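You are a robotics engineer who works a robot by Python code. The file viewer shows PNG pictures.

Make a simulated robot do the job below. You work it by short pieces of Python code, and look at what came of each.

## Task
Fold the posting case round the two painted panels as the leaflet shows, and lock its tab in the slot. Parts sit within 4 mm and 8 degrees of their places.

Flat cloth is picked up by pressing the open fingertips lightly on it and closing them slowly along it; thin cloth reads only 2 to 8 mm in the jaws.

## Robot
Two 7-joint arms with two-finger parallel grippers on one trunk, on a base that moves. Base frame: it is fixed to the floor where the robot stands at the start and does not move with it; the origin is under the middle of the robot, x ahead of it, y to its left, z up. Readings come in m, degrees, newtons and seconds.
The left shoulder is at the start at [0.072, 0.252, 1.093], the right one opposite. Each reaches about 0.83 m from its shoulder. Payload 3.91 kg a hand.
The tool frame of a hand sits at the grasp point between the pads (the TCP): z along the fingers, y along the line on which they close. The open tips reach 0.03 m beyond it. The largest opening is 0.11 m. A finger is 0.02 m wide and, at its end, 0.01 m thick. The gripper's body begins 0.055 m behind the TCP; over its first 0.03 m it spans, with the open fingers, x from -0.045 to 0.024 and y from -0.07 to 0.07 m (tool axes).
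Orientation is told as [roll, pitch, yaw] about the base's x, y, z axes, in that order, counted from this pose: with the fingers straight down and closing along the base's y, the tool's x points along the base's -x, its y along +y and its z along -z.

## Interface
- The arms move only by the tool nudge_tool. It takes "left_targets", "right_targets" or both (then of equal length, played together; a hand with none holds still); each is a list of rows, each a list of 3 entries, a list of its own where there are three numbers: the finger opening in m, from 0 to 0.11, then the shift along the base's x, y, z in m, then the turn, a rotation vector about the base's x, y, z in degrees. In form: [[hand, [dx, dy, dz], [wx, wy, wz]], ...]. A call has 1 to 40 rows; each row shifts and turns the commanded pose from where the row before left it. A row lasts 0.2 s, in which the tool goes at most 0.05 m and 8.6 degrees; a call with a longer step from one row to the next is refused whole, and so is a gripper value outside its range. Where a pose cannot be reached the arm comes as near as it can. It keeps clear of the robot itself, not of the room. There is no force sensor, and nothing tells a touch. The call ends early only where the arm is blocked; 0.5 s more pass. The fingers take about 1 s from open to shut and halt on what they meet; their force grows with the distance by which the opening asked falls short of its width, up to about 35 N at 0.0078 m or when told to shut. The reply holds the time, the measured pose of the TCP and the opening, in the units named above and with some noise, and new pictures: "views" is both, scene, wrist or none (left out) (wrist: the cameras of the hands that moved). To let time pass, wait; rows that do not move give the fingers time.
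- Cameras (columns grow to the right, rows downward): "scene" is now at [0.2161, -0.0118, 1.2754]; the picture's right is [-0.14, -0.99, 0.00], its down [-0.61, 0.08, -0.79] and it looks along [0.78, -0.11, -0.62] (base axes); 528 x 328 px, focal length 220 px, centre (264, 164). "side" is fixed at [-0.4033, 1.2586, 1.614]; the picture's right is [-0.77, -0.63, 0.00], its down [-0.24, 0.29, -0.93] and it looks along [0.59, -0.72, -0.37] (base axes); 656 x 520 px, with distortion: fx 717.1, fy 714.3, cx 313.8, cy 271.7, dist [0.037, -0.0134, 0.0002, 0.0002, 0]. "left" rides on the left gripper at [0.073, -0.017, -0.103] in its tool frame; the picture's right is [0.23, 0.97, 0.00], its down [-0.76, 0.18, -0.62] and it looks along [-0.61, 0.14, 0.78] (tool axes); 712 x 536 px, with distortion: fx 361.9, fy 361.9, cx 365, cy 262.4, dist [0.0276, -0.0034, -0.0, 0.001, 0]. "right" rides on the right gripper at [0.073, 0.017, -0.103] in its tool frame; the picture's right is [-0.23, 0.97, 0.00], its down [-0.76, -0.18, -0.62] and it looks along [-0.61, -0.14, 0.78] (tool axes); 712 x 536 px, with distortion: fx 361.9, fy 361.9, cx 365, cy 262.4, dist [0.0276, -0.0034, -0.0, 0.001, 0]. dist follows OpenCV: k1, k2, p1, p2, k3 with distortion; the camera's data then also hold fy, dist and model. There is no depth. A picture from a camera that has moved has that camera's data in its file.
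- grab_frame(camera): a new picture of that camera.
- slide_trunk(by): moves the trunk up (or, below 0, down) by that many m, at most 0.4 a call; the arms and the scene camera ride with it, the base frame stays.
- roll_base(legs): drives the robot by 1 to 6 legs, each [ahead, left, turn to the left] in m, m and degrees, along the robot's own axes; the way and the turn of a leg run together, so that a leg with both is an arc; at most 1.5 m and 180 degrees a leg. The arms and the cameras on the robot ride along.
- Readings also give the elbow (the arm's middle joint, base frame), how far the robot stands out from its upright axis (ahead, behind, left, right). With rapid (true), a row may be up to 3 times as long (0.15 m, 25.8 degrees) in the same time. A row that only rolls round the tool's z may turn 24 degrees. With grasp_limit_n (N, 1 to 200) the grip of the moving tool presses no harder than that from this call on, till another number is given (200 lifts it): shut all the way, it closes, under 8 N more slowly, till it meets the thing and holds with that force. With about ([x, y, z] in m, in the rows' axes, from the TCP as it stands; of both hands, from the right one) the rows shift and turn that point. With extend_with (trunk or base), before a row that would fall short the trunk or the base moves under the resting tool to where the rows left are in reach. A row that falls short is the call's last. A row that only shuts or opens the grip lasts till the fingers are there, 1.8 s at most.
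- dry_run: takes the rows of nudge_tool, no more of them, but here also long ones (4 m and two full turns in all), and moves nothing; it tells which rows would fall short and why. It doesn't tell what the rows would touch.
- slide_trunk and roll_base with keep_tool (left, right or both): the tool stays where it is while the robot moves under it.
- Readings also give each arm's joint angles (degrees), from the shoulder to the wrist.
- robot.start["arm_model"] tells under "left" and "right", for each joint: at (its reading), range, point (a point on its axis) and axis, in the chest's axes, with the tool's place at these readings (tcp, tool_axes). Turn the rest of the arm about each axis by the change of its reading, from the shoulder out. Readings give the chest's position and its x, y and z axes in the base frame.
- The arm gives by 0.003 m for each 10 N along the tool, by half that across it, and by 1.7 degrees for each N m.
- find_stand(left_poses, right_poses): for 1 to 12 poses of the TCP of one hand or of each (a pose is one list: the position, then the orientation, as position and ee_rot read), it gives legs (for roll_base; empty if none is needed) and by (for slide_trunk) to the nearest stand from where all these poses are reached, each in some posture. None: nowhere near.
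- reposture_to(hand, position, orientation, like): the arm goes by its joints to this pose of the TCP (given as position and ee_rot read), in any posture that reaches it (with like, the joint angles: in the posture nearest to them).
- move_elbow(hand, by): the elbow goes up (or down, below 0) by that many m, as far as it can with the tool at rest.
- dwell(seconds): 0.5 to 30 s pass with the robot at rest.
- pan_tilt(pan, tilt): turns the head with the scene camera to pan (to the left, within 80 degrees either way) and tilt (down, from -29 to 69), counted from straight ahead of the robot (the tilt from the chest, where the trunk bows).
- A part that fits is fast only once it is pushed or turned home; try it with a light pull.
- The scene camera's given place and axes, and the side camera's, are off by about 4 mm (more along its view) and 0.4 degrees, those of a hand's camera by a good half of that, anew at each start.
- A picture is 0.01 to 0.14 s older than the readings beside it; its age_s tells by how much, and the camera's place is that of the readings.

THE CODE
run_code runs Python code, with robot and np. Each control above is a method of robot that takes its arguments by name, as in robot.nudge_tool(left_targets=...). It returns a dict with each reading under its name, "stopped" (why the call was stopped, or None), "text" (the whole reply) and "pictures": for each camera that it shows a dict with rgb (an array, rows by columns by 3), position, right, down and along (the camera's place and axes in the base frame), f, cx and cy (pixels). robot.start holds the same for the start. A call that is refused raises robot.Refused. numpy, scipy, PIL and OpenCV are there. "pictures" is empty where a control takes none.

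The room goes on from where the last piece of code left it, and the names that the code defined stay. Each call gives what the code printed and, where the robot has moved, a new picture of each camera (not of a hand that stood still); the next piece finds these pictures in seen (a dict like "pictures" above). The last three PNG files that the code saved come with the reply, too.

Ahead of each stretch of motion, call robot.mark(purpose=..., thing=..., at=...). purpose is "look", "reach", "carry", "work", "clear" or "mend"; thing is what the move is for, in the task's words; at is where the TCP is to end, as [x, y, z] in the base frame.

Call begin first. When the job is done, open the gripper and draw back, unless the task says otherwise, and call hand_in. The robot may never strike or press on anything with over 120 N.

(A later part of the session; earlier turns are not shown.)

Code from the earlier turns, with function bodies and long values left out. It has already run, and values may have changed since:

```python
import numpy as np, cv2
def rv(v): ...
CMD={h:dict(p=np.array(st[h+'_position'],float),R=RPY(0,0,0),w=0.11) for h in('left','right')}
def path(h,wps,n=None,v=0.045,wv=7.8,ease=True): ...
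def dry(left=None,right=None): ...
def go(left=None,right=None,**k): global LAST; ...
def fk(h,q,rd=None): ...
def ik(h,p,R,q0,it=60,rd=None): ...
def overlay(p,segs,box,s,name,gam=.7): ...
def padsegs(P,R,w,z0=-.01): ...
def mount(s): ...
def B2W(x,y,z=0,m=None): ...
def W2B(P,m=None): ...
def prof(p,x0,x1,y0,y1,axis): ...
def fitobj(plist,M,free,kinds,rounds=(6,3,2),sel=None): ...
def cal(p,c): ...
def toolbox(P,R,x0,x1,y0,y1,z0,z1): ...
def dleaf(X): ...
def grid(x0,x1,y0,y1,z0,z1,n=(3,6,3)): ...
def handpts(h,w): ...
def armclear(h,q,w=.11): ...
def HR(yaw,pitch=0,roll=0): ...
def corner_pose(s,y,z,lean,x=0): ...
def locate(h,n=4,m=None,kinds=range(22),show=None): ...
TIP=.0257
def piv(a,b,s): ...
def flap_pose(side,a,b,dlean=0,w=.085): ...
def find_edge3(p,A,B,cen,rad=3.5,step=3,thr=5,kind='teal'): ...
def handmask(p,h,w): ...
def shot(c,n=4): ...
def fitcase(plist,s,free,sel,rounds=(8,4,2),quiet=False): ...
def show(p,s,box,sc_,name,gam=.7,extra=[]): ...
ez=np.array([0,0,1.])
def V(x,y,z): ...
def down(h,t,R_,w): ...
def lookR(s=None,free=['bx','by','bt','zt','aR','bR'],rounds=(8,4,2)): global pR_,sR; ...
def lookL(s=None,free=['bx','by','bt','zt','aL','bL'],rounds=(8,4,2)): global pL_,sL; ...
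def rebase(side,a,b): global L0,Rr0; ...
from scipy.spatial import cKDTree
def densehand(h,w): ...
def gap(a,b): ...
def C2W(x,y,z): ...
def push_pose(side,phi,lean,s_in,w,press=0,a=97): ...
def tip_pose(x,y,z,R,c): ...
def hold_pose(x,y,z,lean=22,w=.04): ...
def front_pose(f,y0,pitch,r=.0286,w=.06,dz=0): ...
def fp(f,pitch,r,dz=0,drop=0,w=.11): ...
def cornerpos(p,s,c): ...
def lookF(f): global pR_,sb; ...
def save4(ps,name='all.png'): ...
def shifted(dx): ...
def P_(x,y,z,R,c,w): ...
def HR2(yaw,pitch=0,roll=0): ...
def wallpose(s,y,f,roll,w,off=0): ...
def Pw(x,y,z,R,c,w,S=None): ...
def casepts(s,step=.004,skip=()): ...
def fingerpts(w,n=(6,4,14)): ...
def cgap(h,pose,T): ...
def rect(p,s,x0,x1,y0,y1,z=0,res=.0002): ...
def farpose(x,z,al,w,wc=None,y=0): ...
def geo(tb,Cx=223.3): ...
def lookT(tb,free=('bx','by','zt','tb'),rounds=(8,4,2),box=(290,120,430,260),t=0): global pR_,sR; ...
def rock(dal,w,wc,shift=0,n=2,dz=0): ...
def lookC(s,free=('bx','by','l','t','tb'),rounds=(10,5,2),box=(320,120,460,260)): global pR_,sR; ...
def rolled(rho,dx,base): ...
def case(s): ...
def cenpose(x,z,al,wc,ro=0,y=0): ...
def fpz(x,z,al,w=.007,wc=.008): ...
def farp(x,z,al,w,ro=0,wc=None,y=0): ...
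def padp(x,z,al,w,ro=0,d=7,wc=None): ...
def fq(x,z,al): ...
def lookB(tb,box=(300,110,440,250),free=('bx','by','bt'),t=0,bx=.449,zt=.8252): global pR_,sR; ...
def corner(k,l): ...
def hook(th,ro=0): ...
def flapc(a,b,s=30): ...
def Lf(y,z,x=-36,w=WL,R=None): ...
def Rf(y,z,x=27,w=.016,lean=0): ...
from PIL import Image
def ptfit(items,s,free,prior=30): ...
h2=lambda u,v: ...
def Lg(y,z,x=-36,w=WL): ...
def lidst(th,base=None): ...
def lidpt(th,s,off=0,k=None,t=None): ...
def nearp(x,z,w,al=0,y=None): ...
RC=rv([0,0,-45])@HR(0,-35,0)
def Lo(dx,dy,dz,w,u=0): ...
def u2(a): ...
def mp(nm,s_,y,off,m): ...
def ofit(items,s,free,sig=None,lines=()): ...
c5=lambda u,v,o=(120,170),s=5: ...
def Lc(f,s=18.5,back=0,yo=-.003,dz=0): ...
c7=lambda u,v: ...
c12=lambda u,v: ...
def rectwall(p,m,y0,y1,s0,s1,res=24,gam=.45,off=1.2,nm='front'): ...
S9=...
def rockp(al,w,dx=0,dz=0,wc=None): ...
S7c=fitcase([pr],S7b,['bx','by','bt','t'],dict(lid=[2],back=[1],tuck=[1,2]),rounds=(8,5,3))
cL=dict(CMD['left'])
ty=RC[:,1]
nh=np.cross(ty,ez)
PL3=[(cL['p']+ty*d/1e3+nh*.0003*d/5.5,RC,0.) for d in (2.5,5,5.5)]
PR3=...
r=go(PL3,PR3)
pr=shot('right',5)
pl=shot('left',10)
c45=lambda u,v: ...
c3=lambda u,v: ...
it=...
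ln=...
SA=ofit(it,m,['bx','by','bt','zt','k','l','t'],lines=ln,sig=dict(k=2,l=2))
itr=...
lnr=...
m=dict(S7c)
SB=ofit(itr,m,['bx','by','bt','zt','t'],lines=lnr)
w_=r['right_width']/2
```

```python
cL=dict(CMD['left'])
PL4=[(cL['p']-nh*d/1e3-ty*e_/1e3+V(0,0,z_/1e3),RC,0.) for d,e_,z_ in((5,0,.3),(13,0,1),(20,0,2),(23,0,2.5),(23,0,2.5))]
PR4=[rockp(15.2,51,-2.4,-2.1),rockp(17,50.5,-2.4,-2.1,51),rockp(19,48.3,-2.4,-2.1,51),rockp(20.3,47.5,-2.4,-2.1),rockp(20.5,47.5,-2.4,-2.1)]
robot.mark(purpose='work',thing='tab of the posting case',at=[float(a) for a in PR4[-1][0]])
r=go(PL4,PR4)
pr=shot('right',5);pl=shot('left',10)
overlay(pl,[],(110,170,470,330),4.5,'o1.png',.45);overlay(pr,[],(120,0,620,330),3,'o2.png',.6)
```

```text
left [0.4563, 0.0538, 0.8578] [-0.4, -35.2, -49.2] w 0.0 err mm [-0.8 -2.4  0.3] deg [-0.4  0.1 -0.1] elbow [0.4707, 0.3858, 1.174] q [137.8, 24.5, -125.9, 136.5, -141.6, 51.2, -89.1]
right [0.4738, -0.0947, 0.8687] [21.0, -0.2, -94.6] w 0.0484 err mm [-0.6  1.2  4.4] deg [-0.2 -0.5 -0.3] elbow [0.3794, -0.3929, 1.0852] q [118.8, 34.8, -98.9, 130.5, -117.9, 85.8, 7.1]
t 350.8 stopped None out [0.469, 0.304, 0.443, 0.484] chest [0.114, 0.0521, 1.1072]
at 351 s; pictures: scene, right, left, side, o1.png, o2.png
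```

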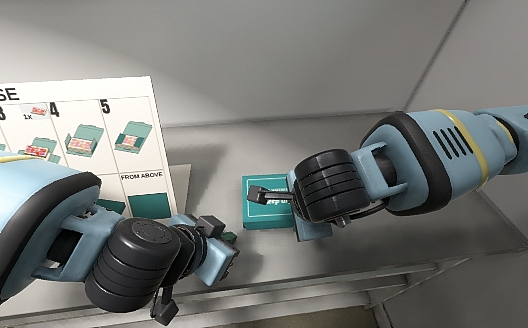

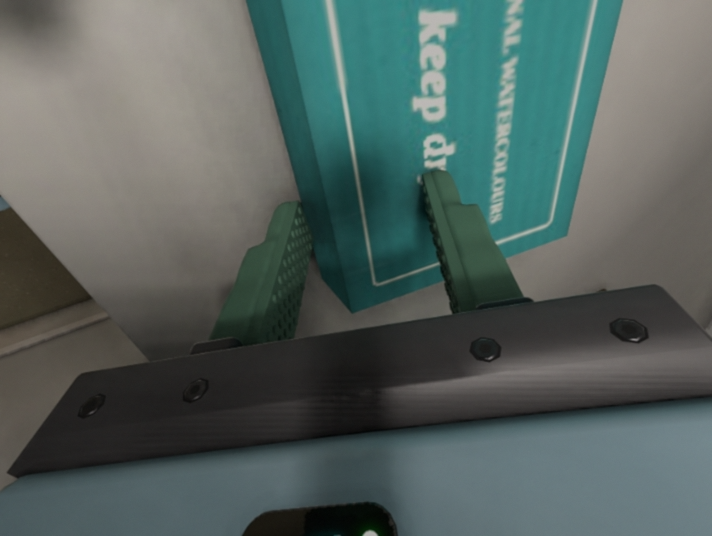

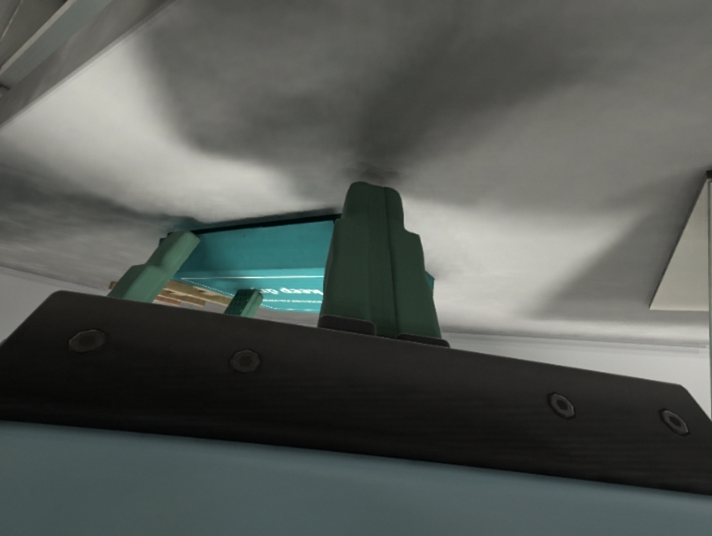

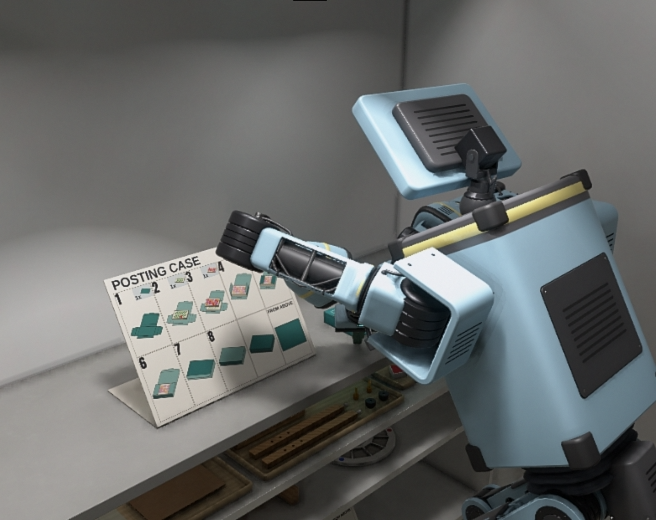

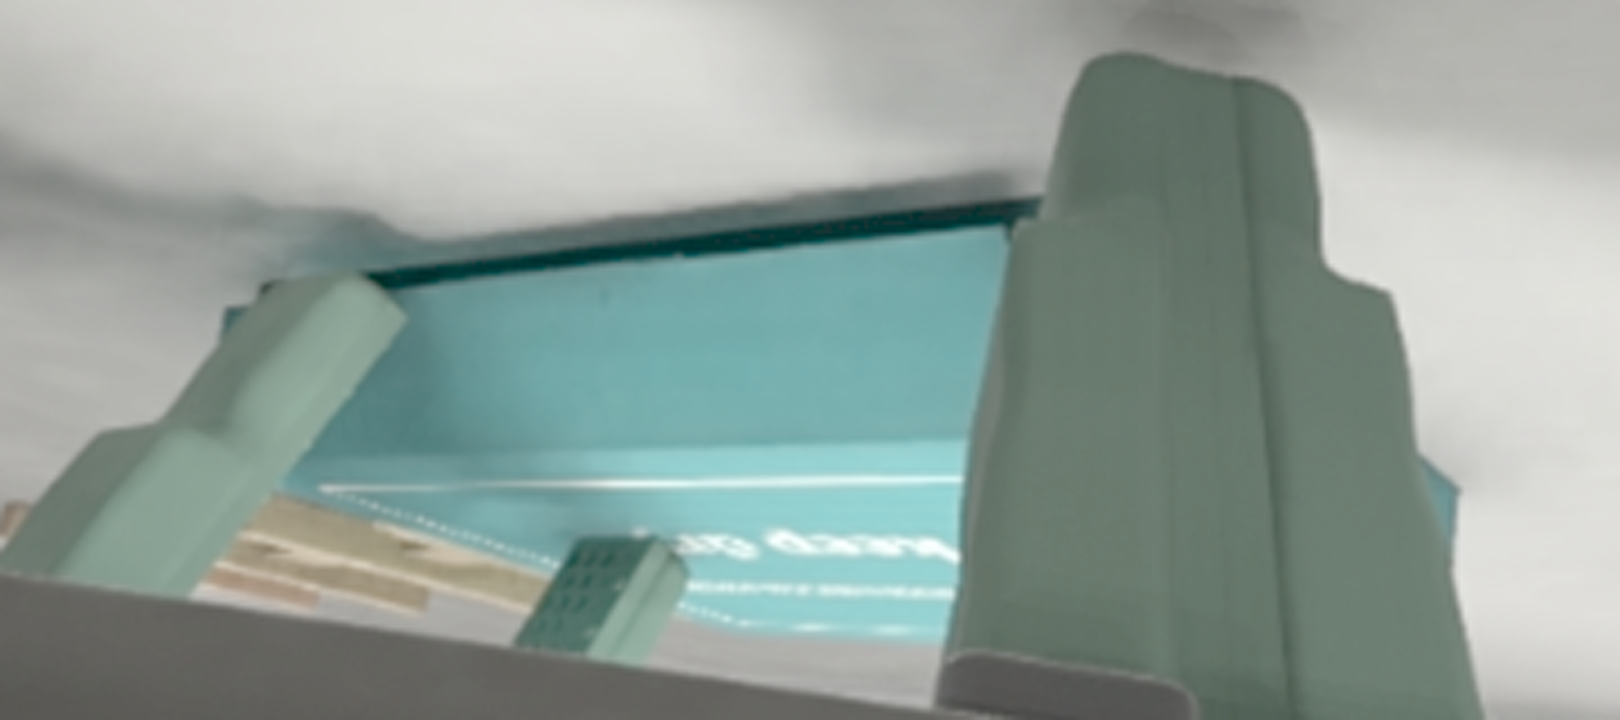

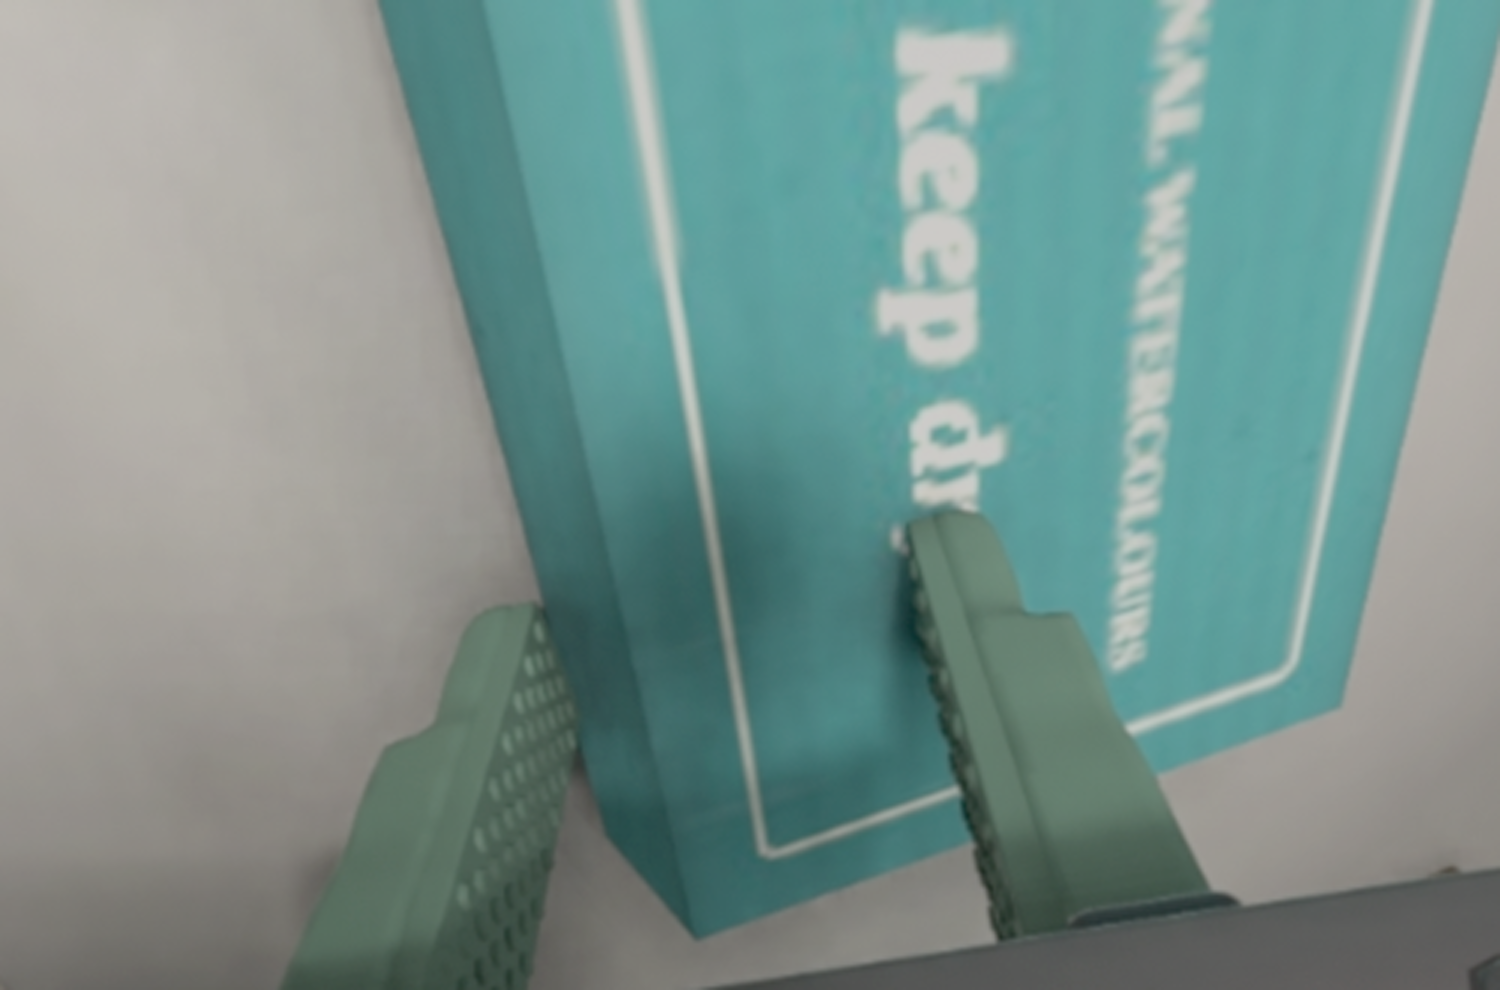

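```python
itr=[(pr,('lid',119.6,-77.6,1.2),c3(698,939)),(pr,('lid',0,-77.6,1.2),c3(1342,706)),(pr,('tuck',22.7,-69.8,1.2),c3(606,835))]
lnr=[(pr,('tuck',22.7,-69.8,1.2),('tuck',22.7,69.8,1.2),c3(378,5)),(pr,('tuck',22.7,-69.8,1.2),('tuck',22.7,69.8,1.2),c3(535,580)),(pr,('lid',119.6,-77.6,1.2),('lid',119.6,77.6,1.2),c3(483,5)),(pr,('lid',119.6,-77.6,1.2),('lid',119.6,77.6,1.2),c3(612,600)),(pr,('lid',0,-77.6,1.2),('lid',0,77.6,1.2),c3(1497,70))]
m=dict(SB);m.update(t=72)
SB=ofit(itr,m,['bx','by','bt','zt','t'],lines=lnr)
w_=r['right_width']/2
print('near',cornerpos(pr,SB,[0,-w_,TIP]),cornerpos(pr,SB,[-.01,-w_,TIP]),'far',cornerpos(pr,SB,[0,w_,TIP]))
for s_ in(10,15,20,22.7): print(s_,(W2B(mp('tuck',s_,0,1.2,SB),SB)*1000).round(1))
it=[(pl,('tuck',22.7,-69.8,1.2),c45(223,310)),(pl,('tuck',22.7,69.8,1.2),c45(1004,225)),(pl,('tuck',22.7,22.2,1.2),c45(682,257)),(pl,('back',0,77.6,1.2),c45(1461,490)),(pl,('front',0,-77.6,1.2),c45(262,285))]
ln=[(pl,('front',0,-77.6,1.2),('front',0,77.6,1.2),c45(1040,197)),
    (pl,('lid',119.6,-77.6,1.2),('lid',119.6,77.6,1.2),c45(960,439)),(pl,('lid',119.6,-77.6,1.2),('lid',119.6,77.6,1.2),c45(350,460)),
    (pl,('lid',0,-77.6,1.2),('lid',119.6,-77.6,1.2),c45(545,572)),(pl,('lid',0,-77.6,1.2),('lid',119.6,-77.6,1.2),c45(280,493)),(pl,('lid',0,-77.6,1.2),('lid',0,77.6,1.2),c45(900,641))]
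m=dict(SA);m.update(t=72)
SA=ofit(it,m,['bx','by','bt','zt','k','l','t'],lines=ln,sig=dict(k=2,l=2))
pl=shot('left',25)
m=dict(SA);m['f']=88
a=rectwall(pl,m,-45,45,-3,9,res=18)
g_=pl['rgb'][205:250,180:345].astype(float);g_=np.clip(g_/70,0,1)**.8
Image.fromarray(cv2.resize((g_*255).astype('uint8'),None,fx=9,fy=9,interpolation=cv2.INTER_CUBIC)).save('o1.png')
```

```text
res [-0.9  0.7  0.3  0.5 -0.2 -0.8  0.3 -0.2  0.5 -1.8  0.3]
{'bx': (532.4, 0.1), 'by': (-70.5, 0.2), 'bt': (-9.8, 0.1), 'zt': (823.7, 0.2), 't': (75.9, 0.4)}
tuck hinge [-61.4   0.   29. ] tab tip [-56.6   0.    5.5]
near [-67.3 -34.9  12.4] [-66.4 -44.8  12.4] far [-22.3 -30.7  29.7]
10 [-64.9   0.   19.5]
15 [-66.1   0.   14.7]
20 [-67.3   0.    9.8]
22.7 [-67.9  -0.    7.2]
res [ 0.8 -1.5 -0.1 -0.6 -0.4 -0.1 -0.4  0.5  0.5 -0.6  0.4 -1.4 -0.2  0.8  0.  -0.5]
{'bx': (533.1, 0.4), 'by': (-68.1, 0.4), 'bt': (-10.0, 0.1), 'zt': (823.0, 0.2), 'k': (92.5, 1.1), 'l': (87.8, 1.2), 't': (76.3, 1.9)}
tuck hinge [-62.2   0.   29.4] tab tip [-57.3   0.    6.3]
at 351 s; pictures: o1.png
```

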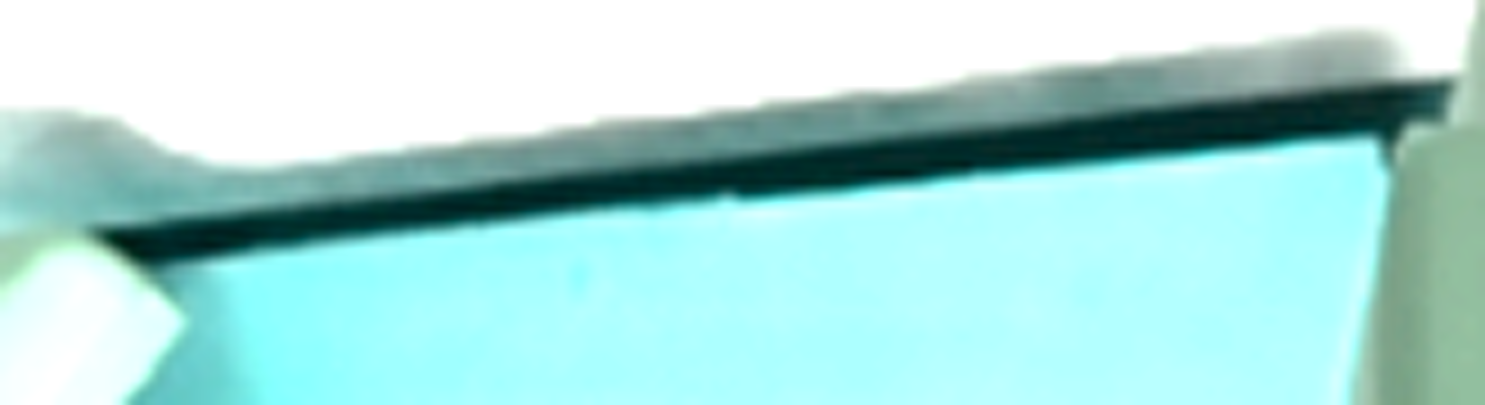

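```python
PR5=[rockp(21.8,45.5,-2.4,-2.3,47.5),rockp(23.3,43,-2.4,-2.6,41.5),rockp(24.2,42.5,-2.4,-2.8,41.5),rockp(24.3,42.5,-2.4,-2.8,41.5)]
robot.mark(purpose='work',thing='tab of the posting case',at=[float(a) for a in PR5[-1][0]])
r=go(None,PR5)
pr=shot('right',5);pl=shot('left',15)
overlay(pl,[],(110,170,470,330),4.5,'o1.png',.45);overlay(pr,[],(120,0,620,330),3,'o2.png',.6)
g_=pl['rgb'][205:250,180:345].astype(float);g_=np.clip(g_/90,0,1)**.7
Image.fromarray(cv2.resize((g_*255).astype('uint8'),None,fx=9,fy=9,interpolation=cv2.INTER_CUBIC)).save('o3.png')
```

```text
right [0.4738, -0.0953, 0.8686] [24.4, -0.2, -94.7] w 0.0428 err mm [-1.9  0.7  6.1] deg [-0.2 -0.1 -0.4] elbow [0.3796, -0.395, 1.0843] q [118.5, 34.5, -99.9, 132.1, -122.5, 86.8, 9.4]
t 351.8 stopped None out [0.468, 0.304, 0.443, 0.483] chest [0.1136, 0.0522, 1.1073]
at 352 s; pictures: scene, right, side, o1.png, o2.png, o3.png
```

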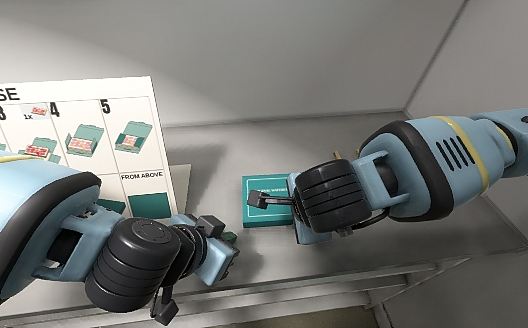

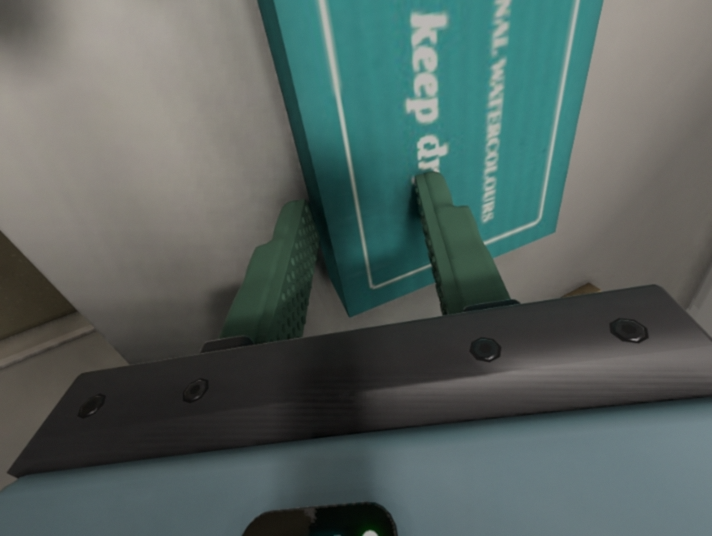

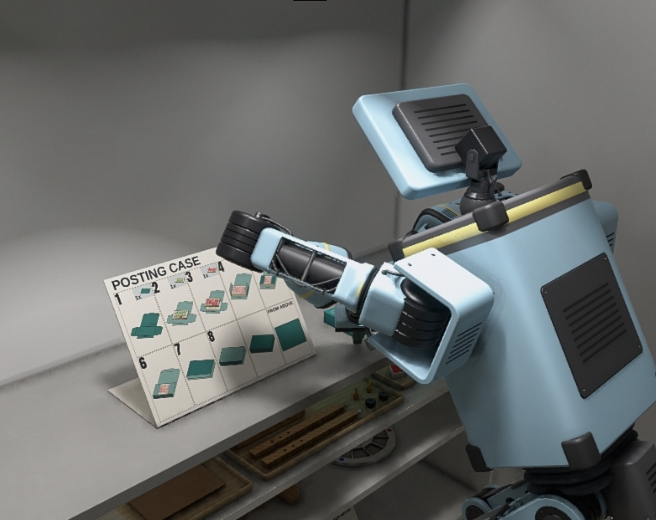

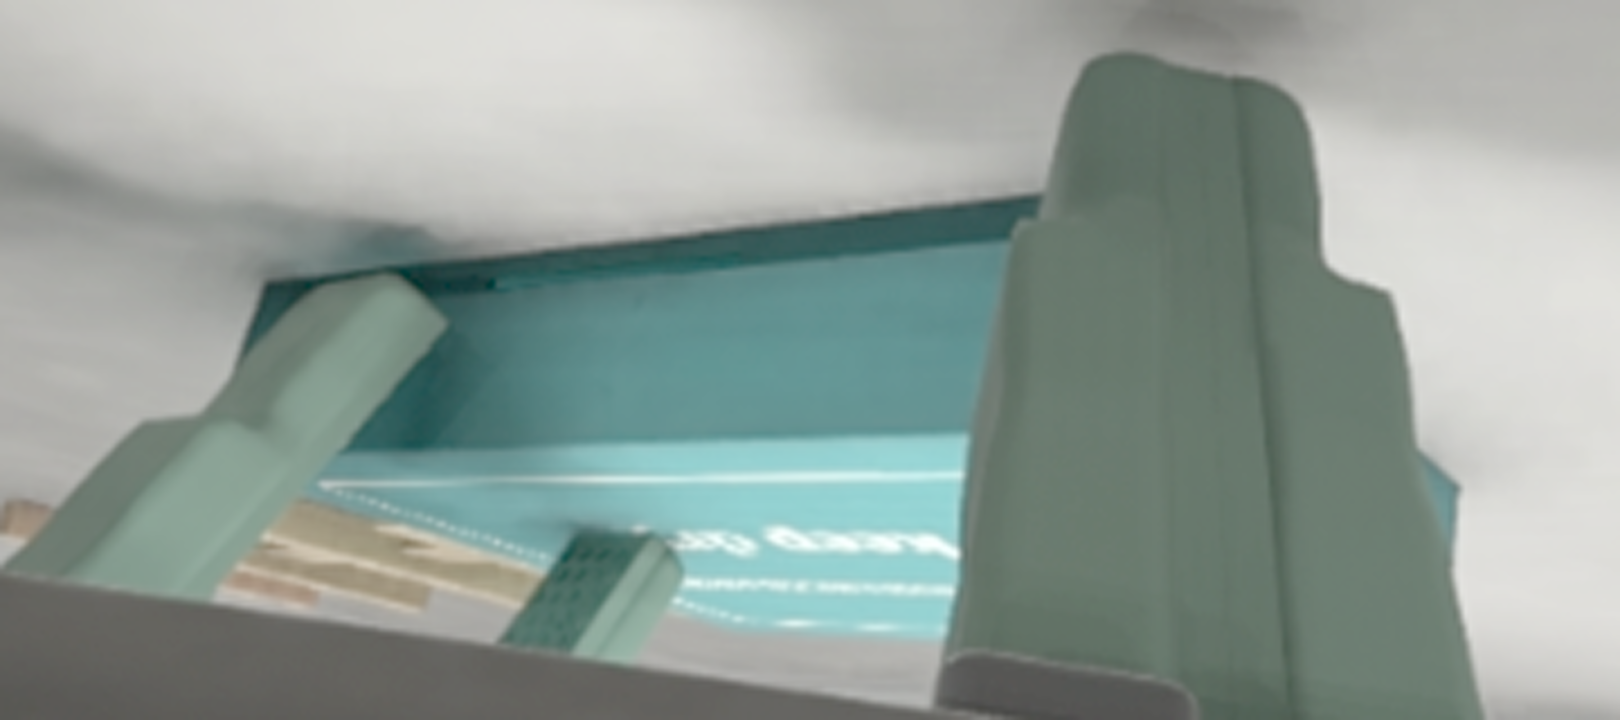

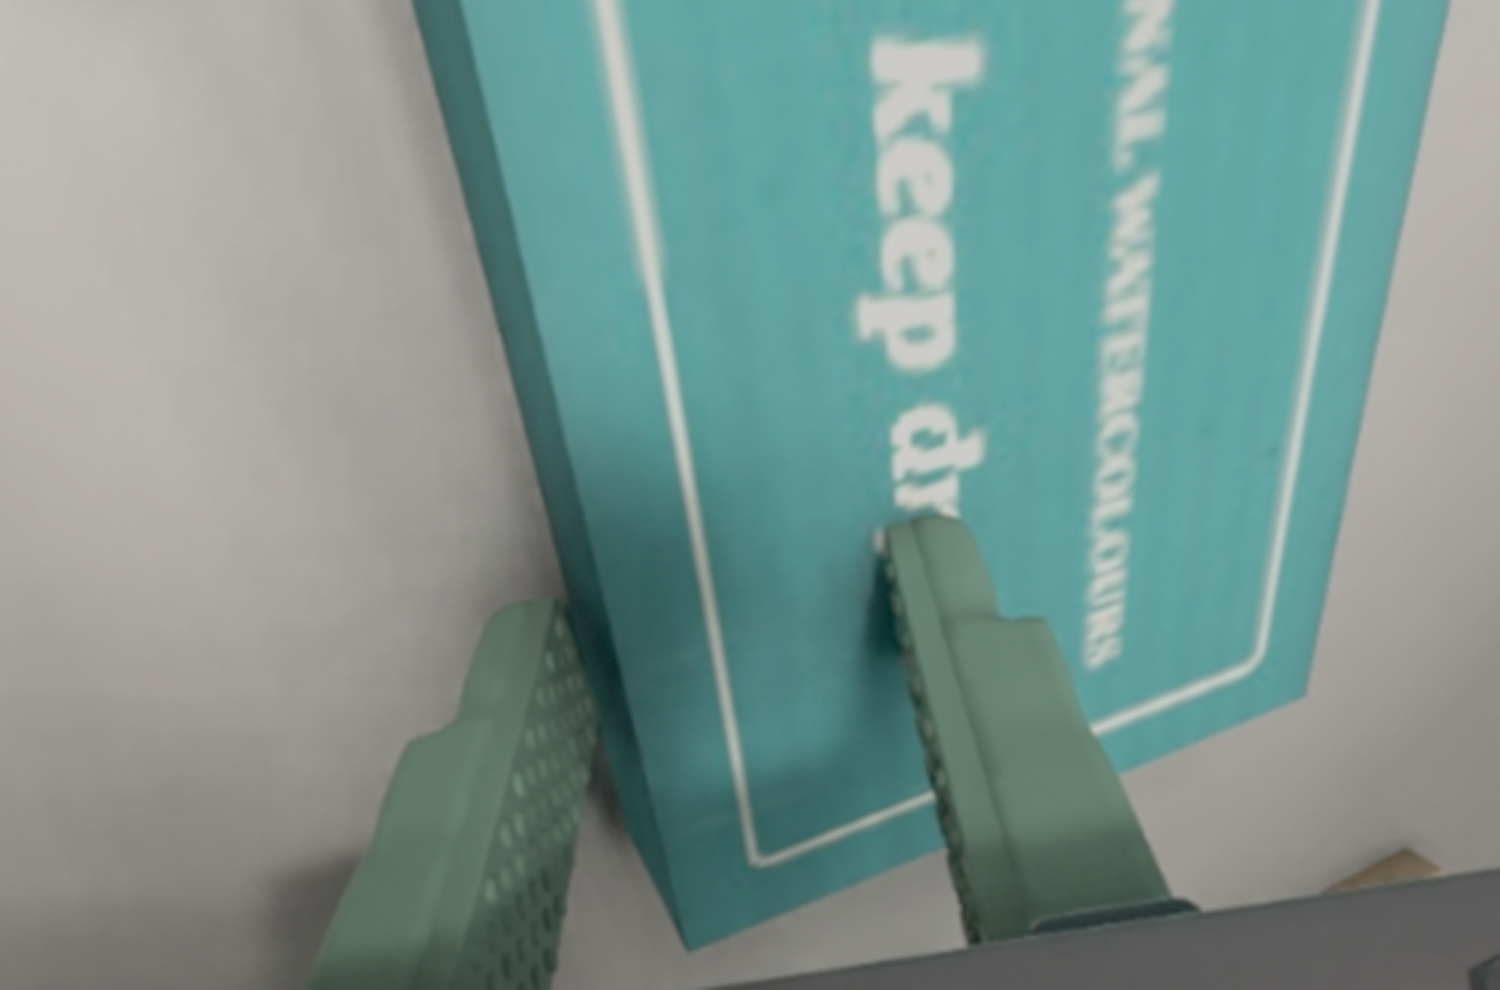

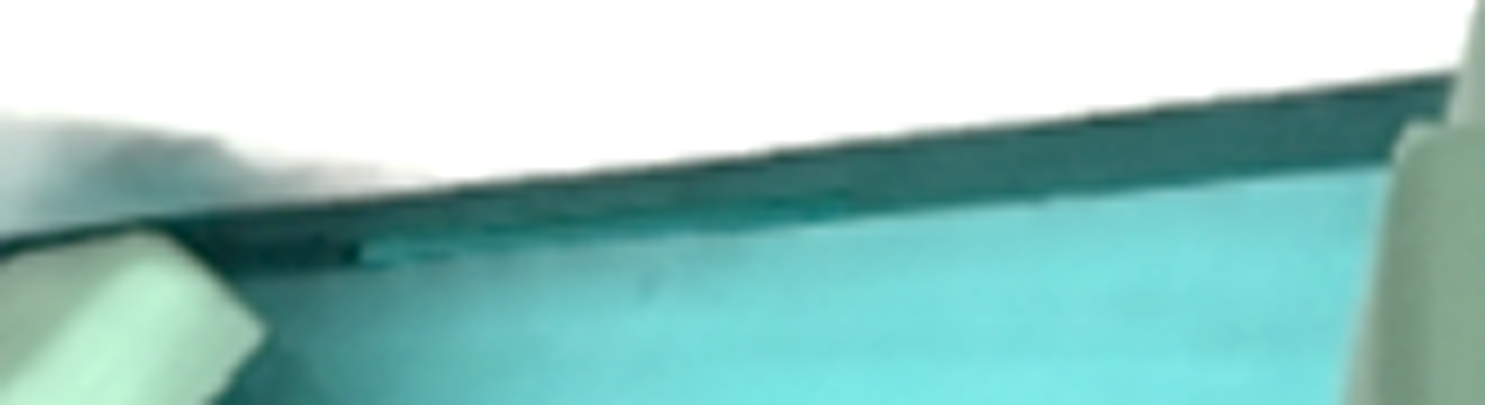

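```python
itr=[(pr,('lid',119.6,-77.6,1.2),c3(690,951)),(pr,('lid',0,-77.6,1.2),c3(1307,695))]
lnr=[(pr,('tuck',22.7,-69.8,1.2),('tuck',22.7,69.8,1.2),c3(413,5)),(pr,('tuck',22.7,-69.8,1.2),('tuck',22.7,69.8,1.2),c3(556,560)),(pr,('lid',119.6,-77.6,1.2),('lid',119.6,77.6,1.2),c3(459,5)),(pr,('lid',119.6,-77.6,1.2),('lid',119.6,77.6,1.2),c3(594,590)),(pr,('lid',0,-77.6,1.2),('lid',0,77.6,1.2),c3(1450,5))]
m=dict(SB);m.update(t=90)
SB=ofit(itr,m,['bx','by','bt','zt','t'],lines=lnr)
w_=r['right_width']/2
print('near',cornerpos(pr,SB,[0,-w_,TIP]),cornerpos(pr,SB,[-.01,-w_,TIP]),'far',cornerpos(pr,SB,[0,w_,TIP]))
for s_ in(10,15,20,22.7): print(s_,(W2B(mp('tuck',s_,0,1.2,SB),SB)*1000).round(1))
it=[(pl,('back',0,77.6,1.2),c45(1461,487)),(pl,('front',0,-77.6,1.2),c45(264,282))]
ln=[(pl,('front',0,-77.6,1.2),('front',0,77.6,1.2),c45(1040,192)),(pl,('front',0,-77.6,1.2),('front',28,-77.6,1.2),c45(238,358)),
    (pl,('tuck',22.7,-69.8,1.2),('tuck',22.7,69.8,1.2),c45(1005,240)),(pl,('tuck',22.7,-69.8,1.2),('tuck',22.7,69.8,1.2),c45(470,295)),
    (pl,('lid',119.6,-77.6,1.2),('lid',119.6,77.6,1.2),c45(960,432)),(pl,('lid',119.6,-77.6,1.2),('lid',119.6,77.6,1.2),c45(350,452)),
    (pl,('lid',0,-77.6,1.2),('lid',119.6,-77.6,1.2),c45(535,568)),(pl,('lid',0,-77.6,1.2),('lid',119.6,-77.6,1.2),c45(300,498)),(pl,('lid',0,-77.6,1.2),('lid',0,77.6,1.2),c45(900,639))]
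m=dict(SA);m.update(t=90,f=88)
SA=ofit(it,m,['bx','by','bt','zt','k','l','t','f'],lines=ln,sig=dict(k=2,l=2,bx=2,by=2,bt=.5))
Image.fromarray(rectwall(pl,SA,-40,40,-3,12,res=20)).save('o1.png')
```

```text
res [-1.1  0.3 -0.4 -0.1  0.4 -0.5  0.5 -1.6 -0.2]
{'bx': (532.4, 0.1), 'by': (-72.4, 0.3), 'bt': (-9.7, 0.1), 'zt': (824.0, 0.2), 't': (94.2, 0.4)}
tuck hinge [-61.4   0.   29. ] tab tip [-49.5  -0.    8.2]
near [-61.5 -34.4  12.1] [-60.6 -44.3  12.1] far [-22.8 -30.8  29.9]
10 [-61.8   0.   18.9]
15 [-61.4  -0.   13.9]
20 [-61.   -0.    8.9]
22.7 [-60.7  -0.    6.2]
res [-0.2  0.5 -0.  -0.1  0.4  0.1 -0.1  0.1 -0.3 -0.2  0.2 -0.8 -0.3]
{'bx': (532.6, 0.4), 'by': (-67.9, 0.5), 'bt': (-9.7, 0.2), 'zt': (823.0, 0.2), 'k': (94.1, 1.1), 'l': (86.5, 1.2), 't': (98.9, 1.3), 'f': (89.1, 2.1)}
tuck hinge [-63.    0.   28.7] tab tip [-49.5  -0.    9.4]
at 352 s; pictures: o1.png
```

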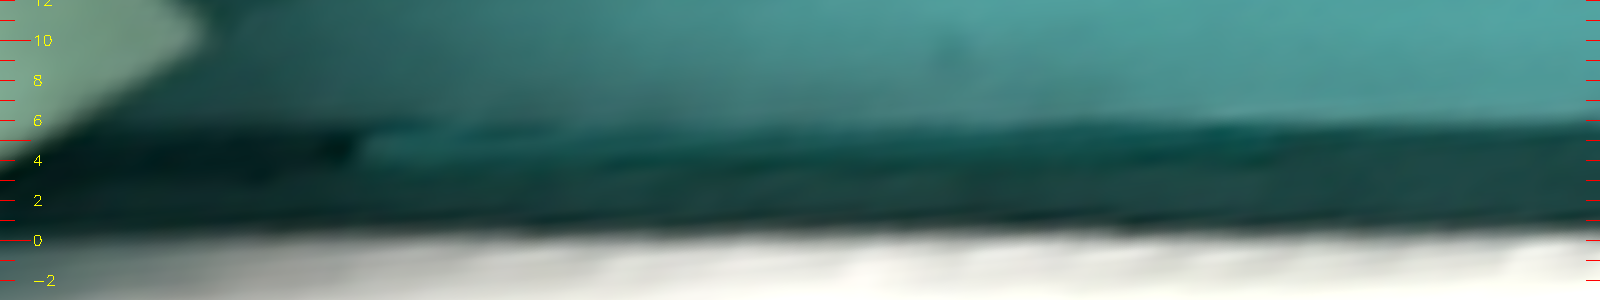

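```python
robot.mark(purpose='work',thing='tab of the posting case',at=[float(a) for a in CMD['right']['p']])
r=robot.dwell(seconds=15);LAST=r
print(r['right_position'],r['right_width'],r['right_ee_rot'],r['time_s'])
pr=shot('right',5);pl=shot('left',15);plA=pl
overlay(pl,[],(110,170,470,330),4.5,'o1.png',.45)
```

```text
[0.4762, -0.0935, 0.8683] 0.0428 [24.9, -0.3, -94.7] 366.8
at 367 s; pictures: scene, side, o1.png
```

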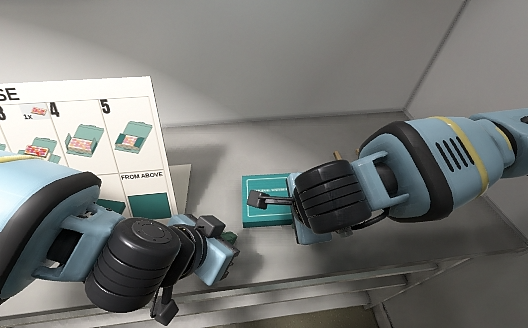

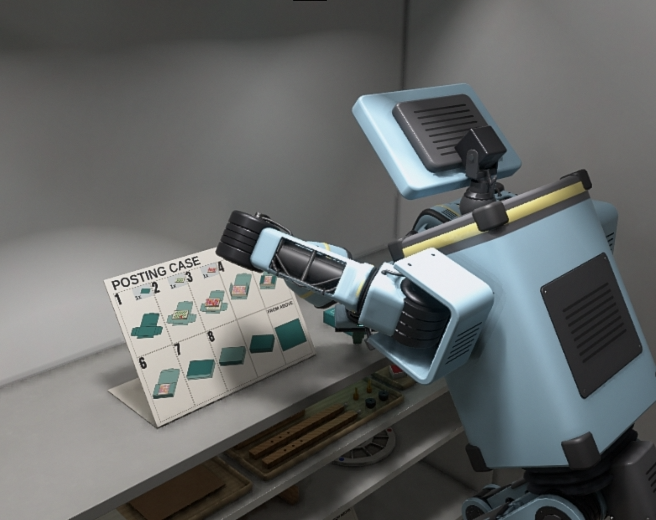

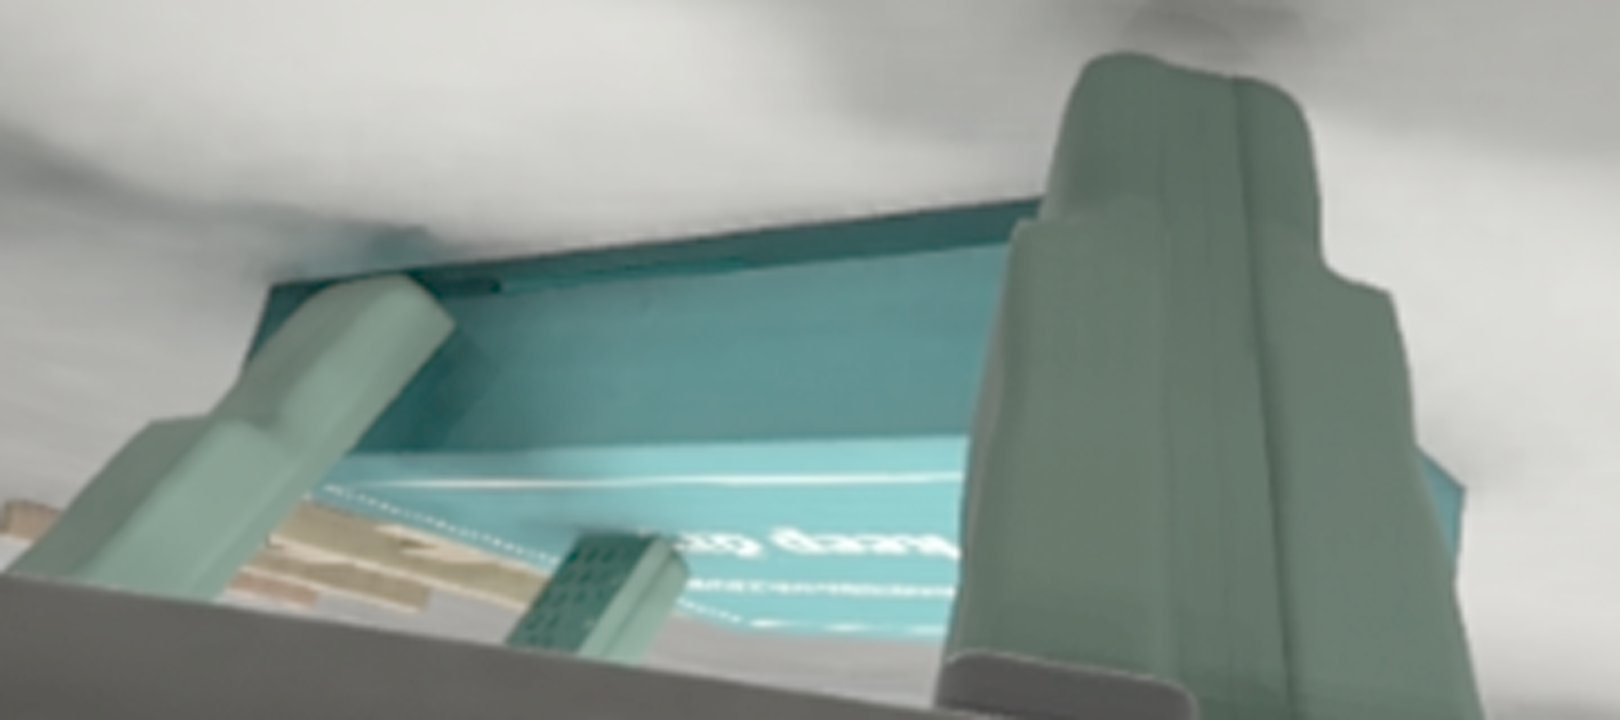

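```python
cR=dict(CMD['right'])
PR6=[(cR['p']+V(0,0,d/1e3),cR['R'],cR['w']) for d in (2,4,5.5,7,8.3,9.5,10.5,11)]
robot.mark(purpose='work',thing='tab of the posting case',at=[float(a) for a in PR6[-1][0]])
r=go(None,PR6)
pr=shot('right',5);pl=shot('left',15)
overlay(pl,[],(110,170,470,330),4.5,'o1.png',.45);overlay(pr,[],(120,0,620,330),3,'o2.png',.6)
```

```text
right [0.4758, -0.0957, 0.8757] [24.1, -0.3, -94.6] w 0.0415 err mm [0.1 0.3 2.2] deg [-0.3  0.2 -0.3] elbow [0.3808, -0.3945, 1.0883] q [119.1, 34.5, -99.0, 132.1, -120.9, 87.2, 8.8]
t 368.7 stopped None out [0.468, 0.304, 0.443, 0.482] chest [0.1145, 0.0521, 1.1072]
at 369 s; pictures: scene, right, side, o1.png, o2.png
```

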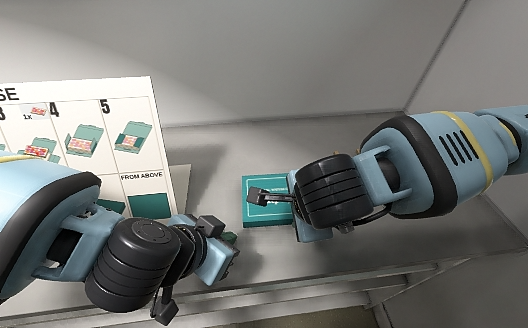

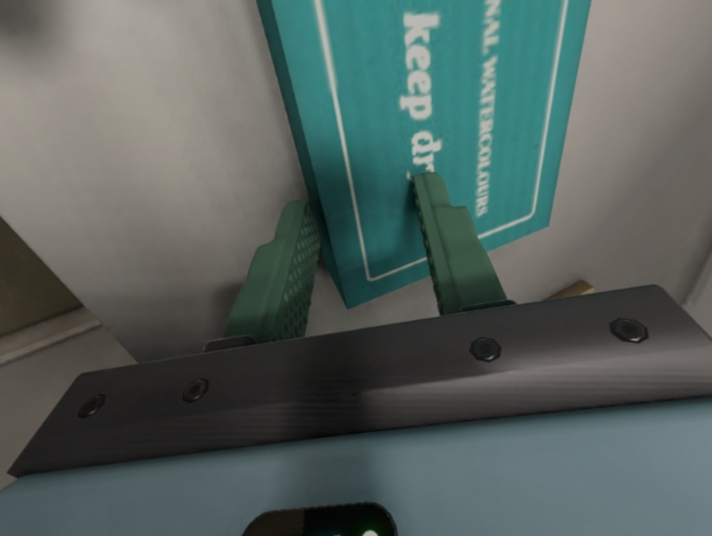

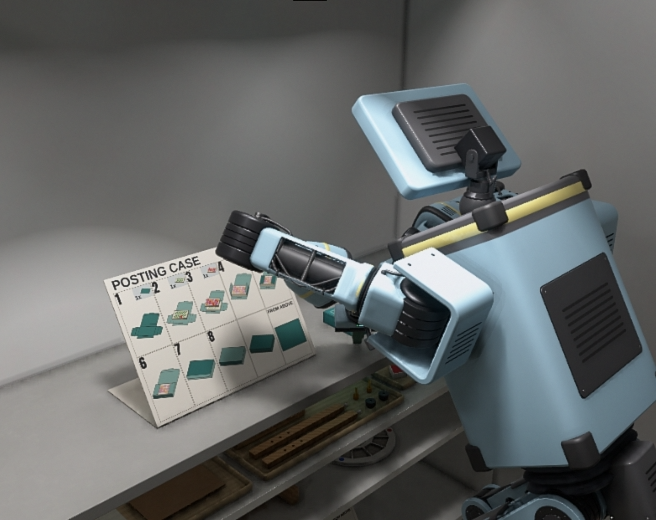

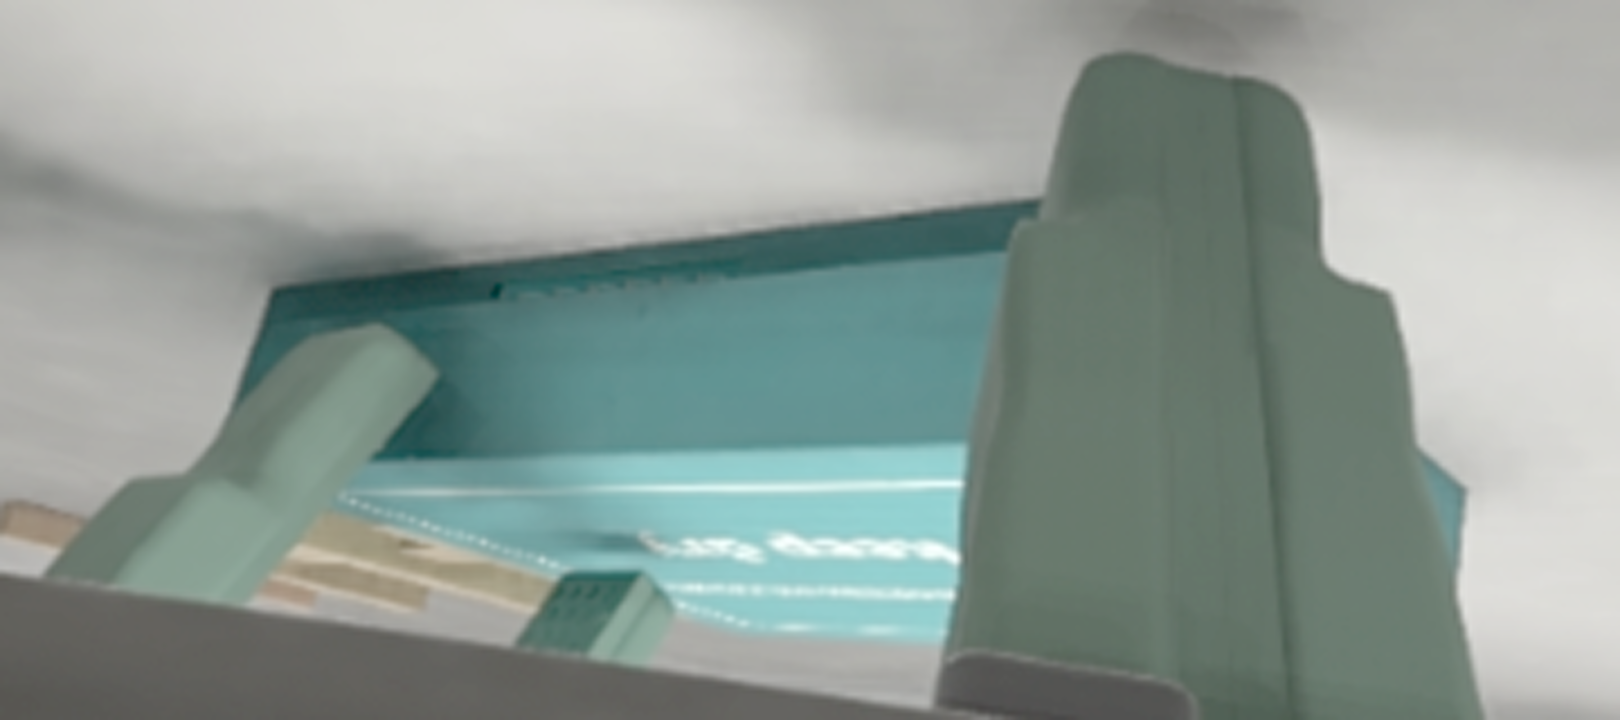

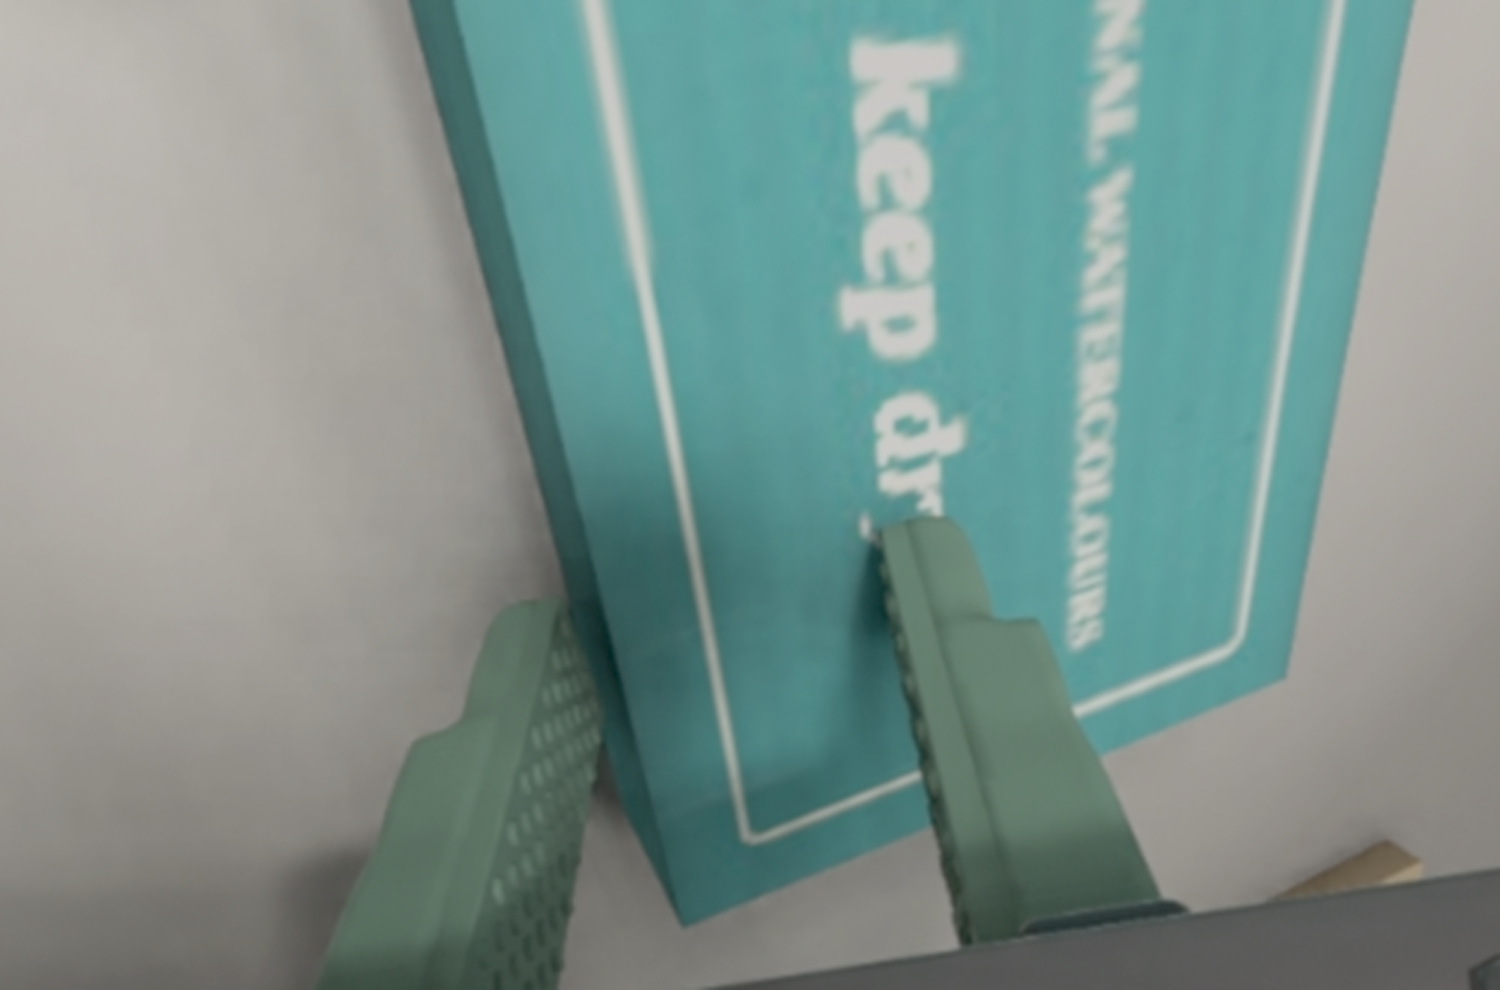

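```python
cR=dict(CMD['right']);cL=dict(CMD['left'])
PR7=path('right',[(cR['p']+V(-.006,0,.012),cR['R'],.047),(cR['p']+V(-.016,-.012,.06),HR(270,-20,0),.07),(cR['p']+V(-.02,-.075,.125),HR(270,-12,0),.09)],n=9)
RL2=rv([0,0,-35])@HR(0,-35,0)
PL7=path('left',[(cL['p']+V(-.018,.004,.02),RC,.03),(cL['p']+V(-.05,0,.07),RL2,.09)],n=9)
SCl=dict(SA);SCl.update(k=92,l=88,t=93,f=89,aL=90,bL=90,aR=90,bR=90);Tc=cKDTree(casepts(SCl))
ql=LAST['left_joint angles'];qr=LAST['right_joint angles']
for a_,b_ in zip(PL7,PR7):
    ql,e1=ik('left',a_[0],a_[1],ql);qr,e2=ik('right',b_[0],b_[1],qr)
    print('LR %.0f Lcase %.0f Rcase %.0f'%(gap(a_,b_)*1000,cgap('left',a_,Tc)*1000,cgap('right',b_,Tc)*1000),[float(x) for x in armclear('left',ql,a_[2])],ql.round(0),qr.round(0),fk('right',qr)[2][3].round(2))
d_=dry(PL7,PR7)
if 'every row is in reach' in d_['text']:
    robot.mark(purpose='clear',thing='posting case',at=[float(a) for a in PR7[-1][0]])
    r=go(PL7,PR7)
    pl=shot('left',12);pr=shot('right',8);psn=shot('scene',8)
    overlay(pl,[],(130,100,530,330),4,'o1.png',.5);overlay(psn,[],(200,140,360,260),8,'o2.png',.7)
```

```text
LR 41 Lcase 28 Rcase 4 [0.061, 0.139, 0.163] [ 138.   25. -126.  138. -141.   52.  -89.] [ 120.   35.  -98.  133. -120.   87.    9.] [ 0.38 -0.4   1.09]
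LR 52 Lcase 34 Rcase 21 [0.069, 0.147, 0.168] [ 140.   25. -125.  139. -140.   53.  -89.] [ 122.   36.  -96.  134. -115.   88.    8.] [ 0.38 -0.4   1.1 ]
LR 65 Lcase 41 Rcase 40 [0.078, 0.154, 0.173] [ 141.   25. -125.  141. -139.   53.  -88.] [ 124.   37.  -94.  134. -110.   89.    7.] [ 0.37 -0.4   1.11]
LR 77 Lcase 48 Rcase 58 [0.084, 0.158, 0.176] [ 142.   25. -123.  143. -138.   56.  -85.] [ 126.   39.  -92.  134. -105.   90.    5.] [ 0.36 -0.41  1.12]
LR 90 Lcase 57 Rcase 74 [0.085, 0.163, 0.179] [ 143.   24. -121.  144. -136.   58.  -83.] [ 128.   41.  -90.  134. -100.   90.    2.] [ 0.36 -0.42  1.13]
LR 105 Lcase 67 Rcase 90 [0.086, 0.163, 0.178] [ 142.   24. -118.  144. -132.   61.  -83.] [129.  43. -88. 134. -95.  91.  -1.] [ 0.34 -0.43  1.14]
LR 121 Lcase 78 Rcase 104 [0.088, 0.159, 0.172] [ 140.   24. -113.  144. -128.   66.  -83.] [130.  46. -86. 133. -91.  92.  -5.] [ 0.33 -0.44  1.14]
LR 135 Lcase 87 Rcase 117 [0.091, 0.152, 0.163] [ 138.   24. -109.  144. -125.   70.  -84.] [131.  49. -85. 132. -88.  93.  -8.] [ 0.32 -0.45  1.15]
LR 141 Lcase 91 Rcase 122 [0.093, 0.143, 0.153] [ 135.   24. -105.  144. -124.   74.  -86.] [132.  50. -85. 132. -87.  93.  -9.] [ 0.31 -0.46  1.15]
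left hand would fall short: row 6, 7, 8 (row 6: joint 4 at its end (1 is at the shoulder); short by 0.011 m and 2.0 degrees; the last pose is in reach with the trunk moved by 0.05 m; with extend_with the robot looks for a place from which the rows are in reach)
at 369 s; pictures: scene, side
```

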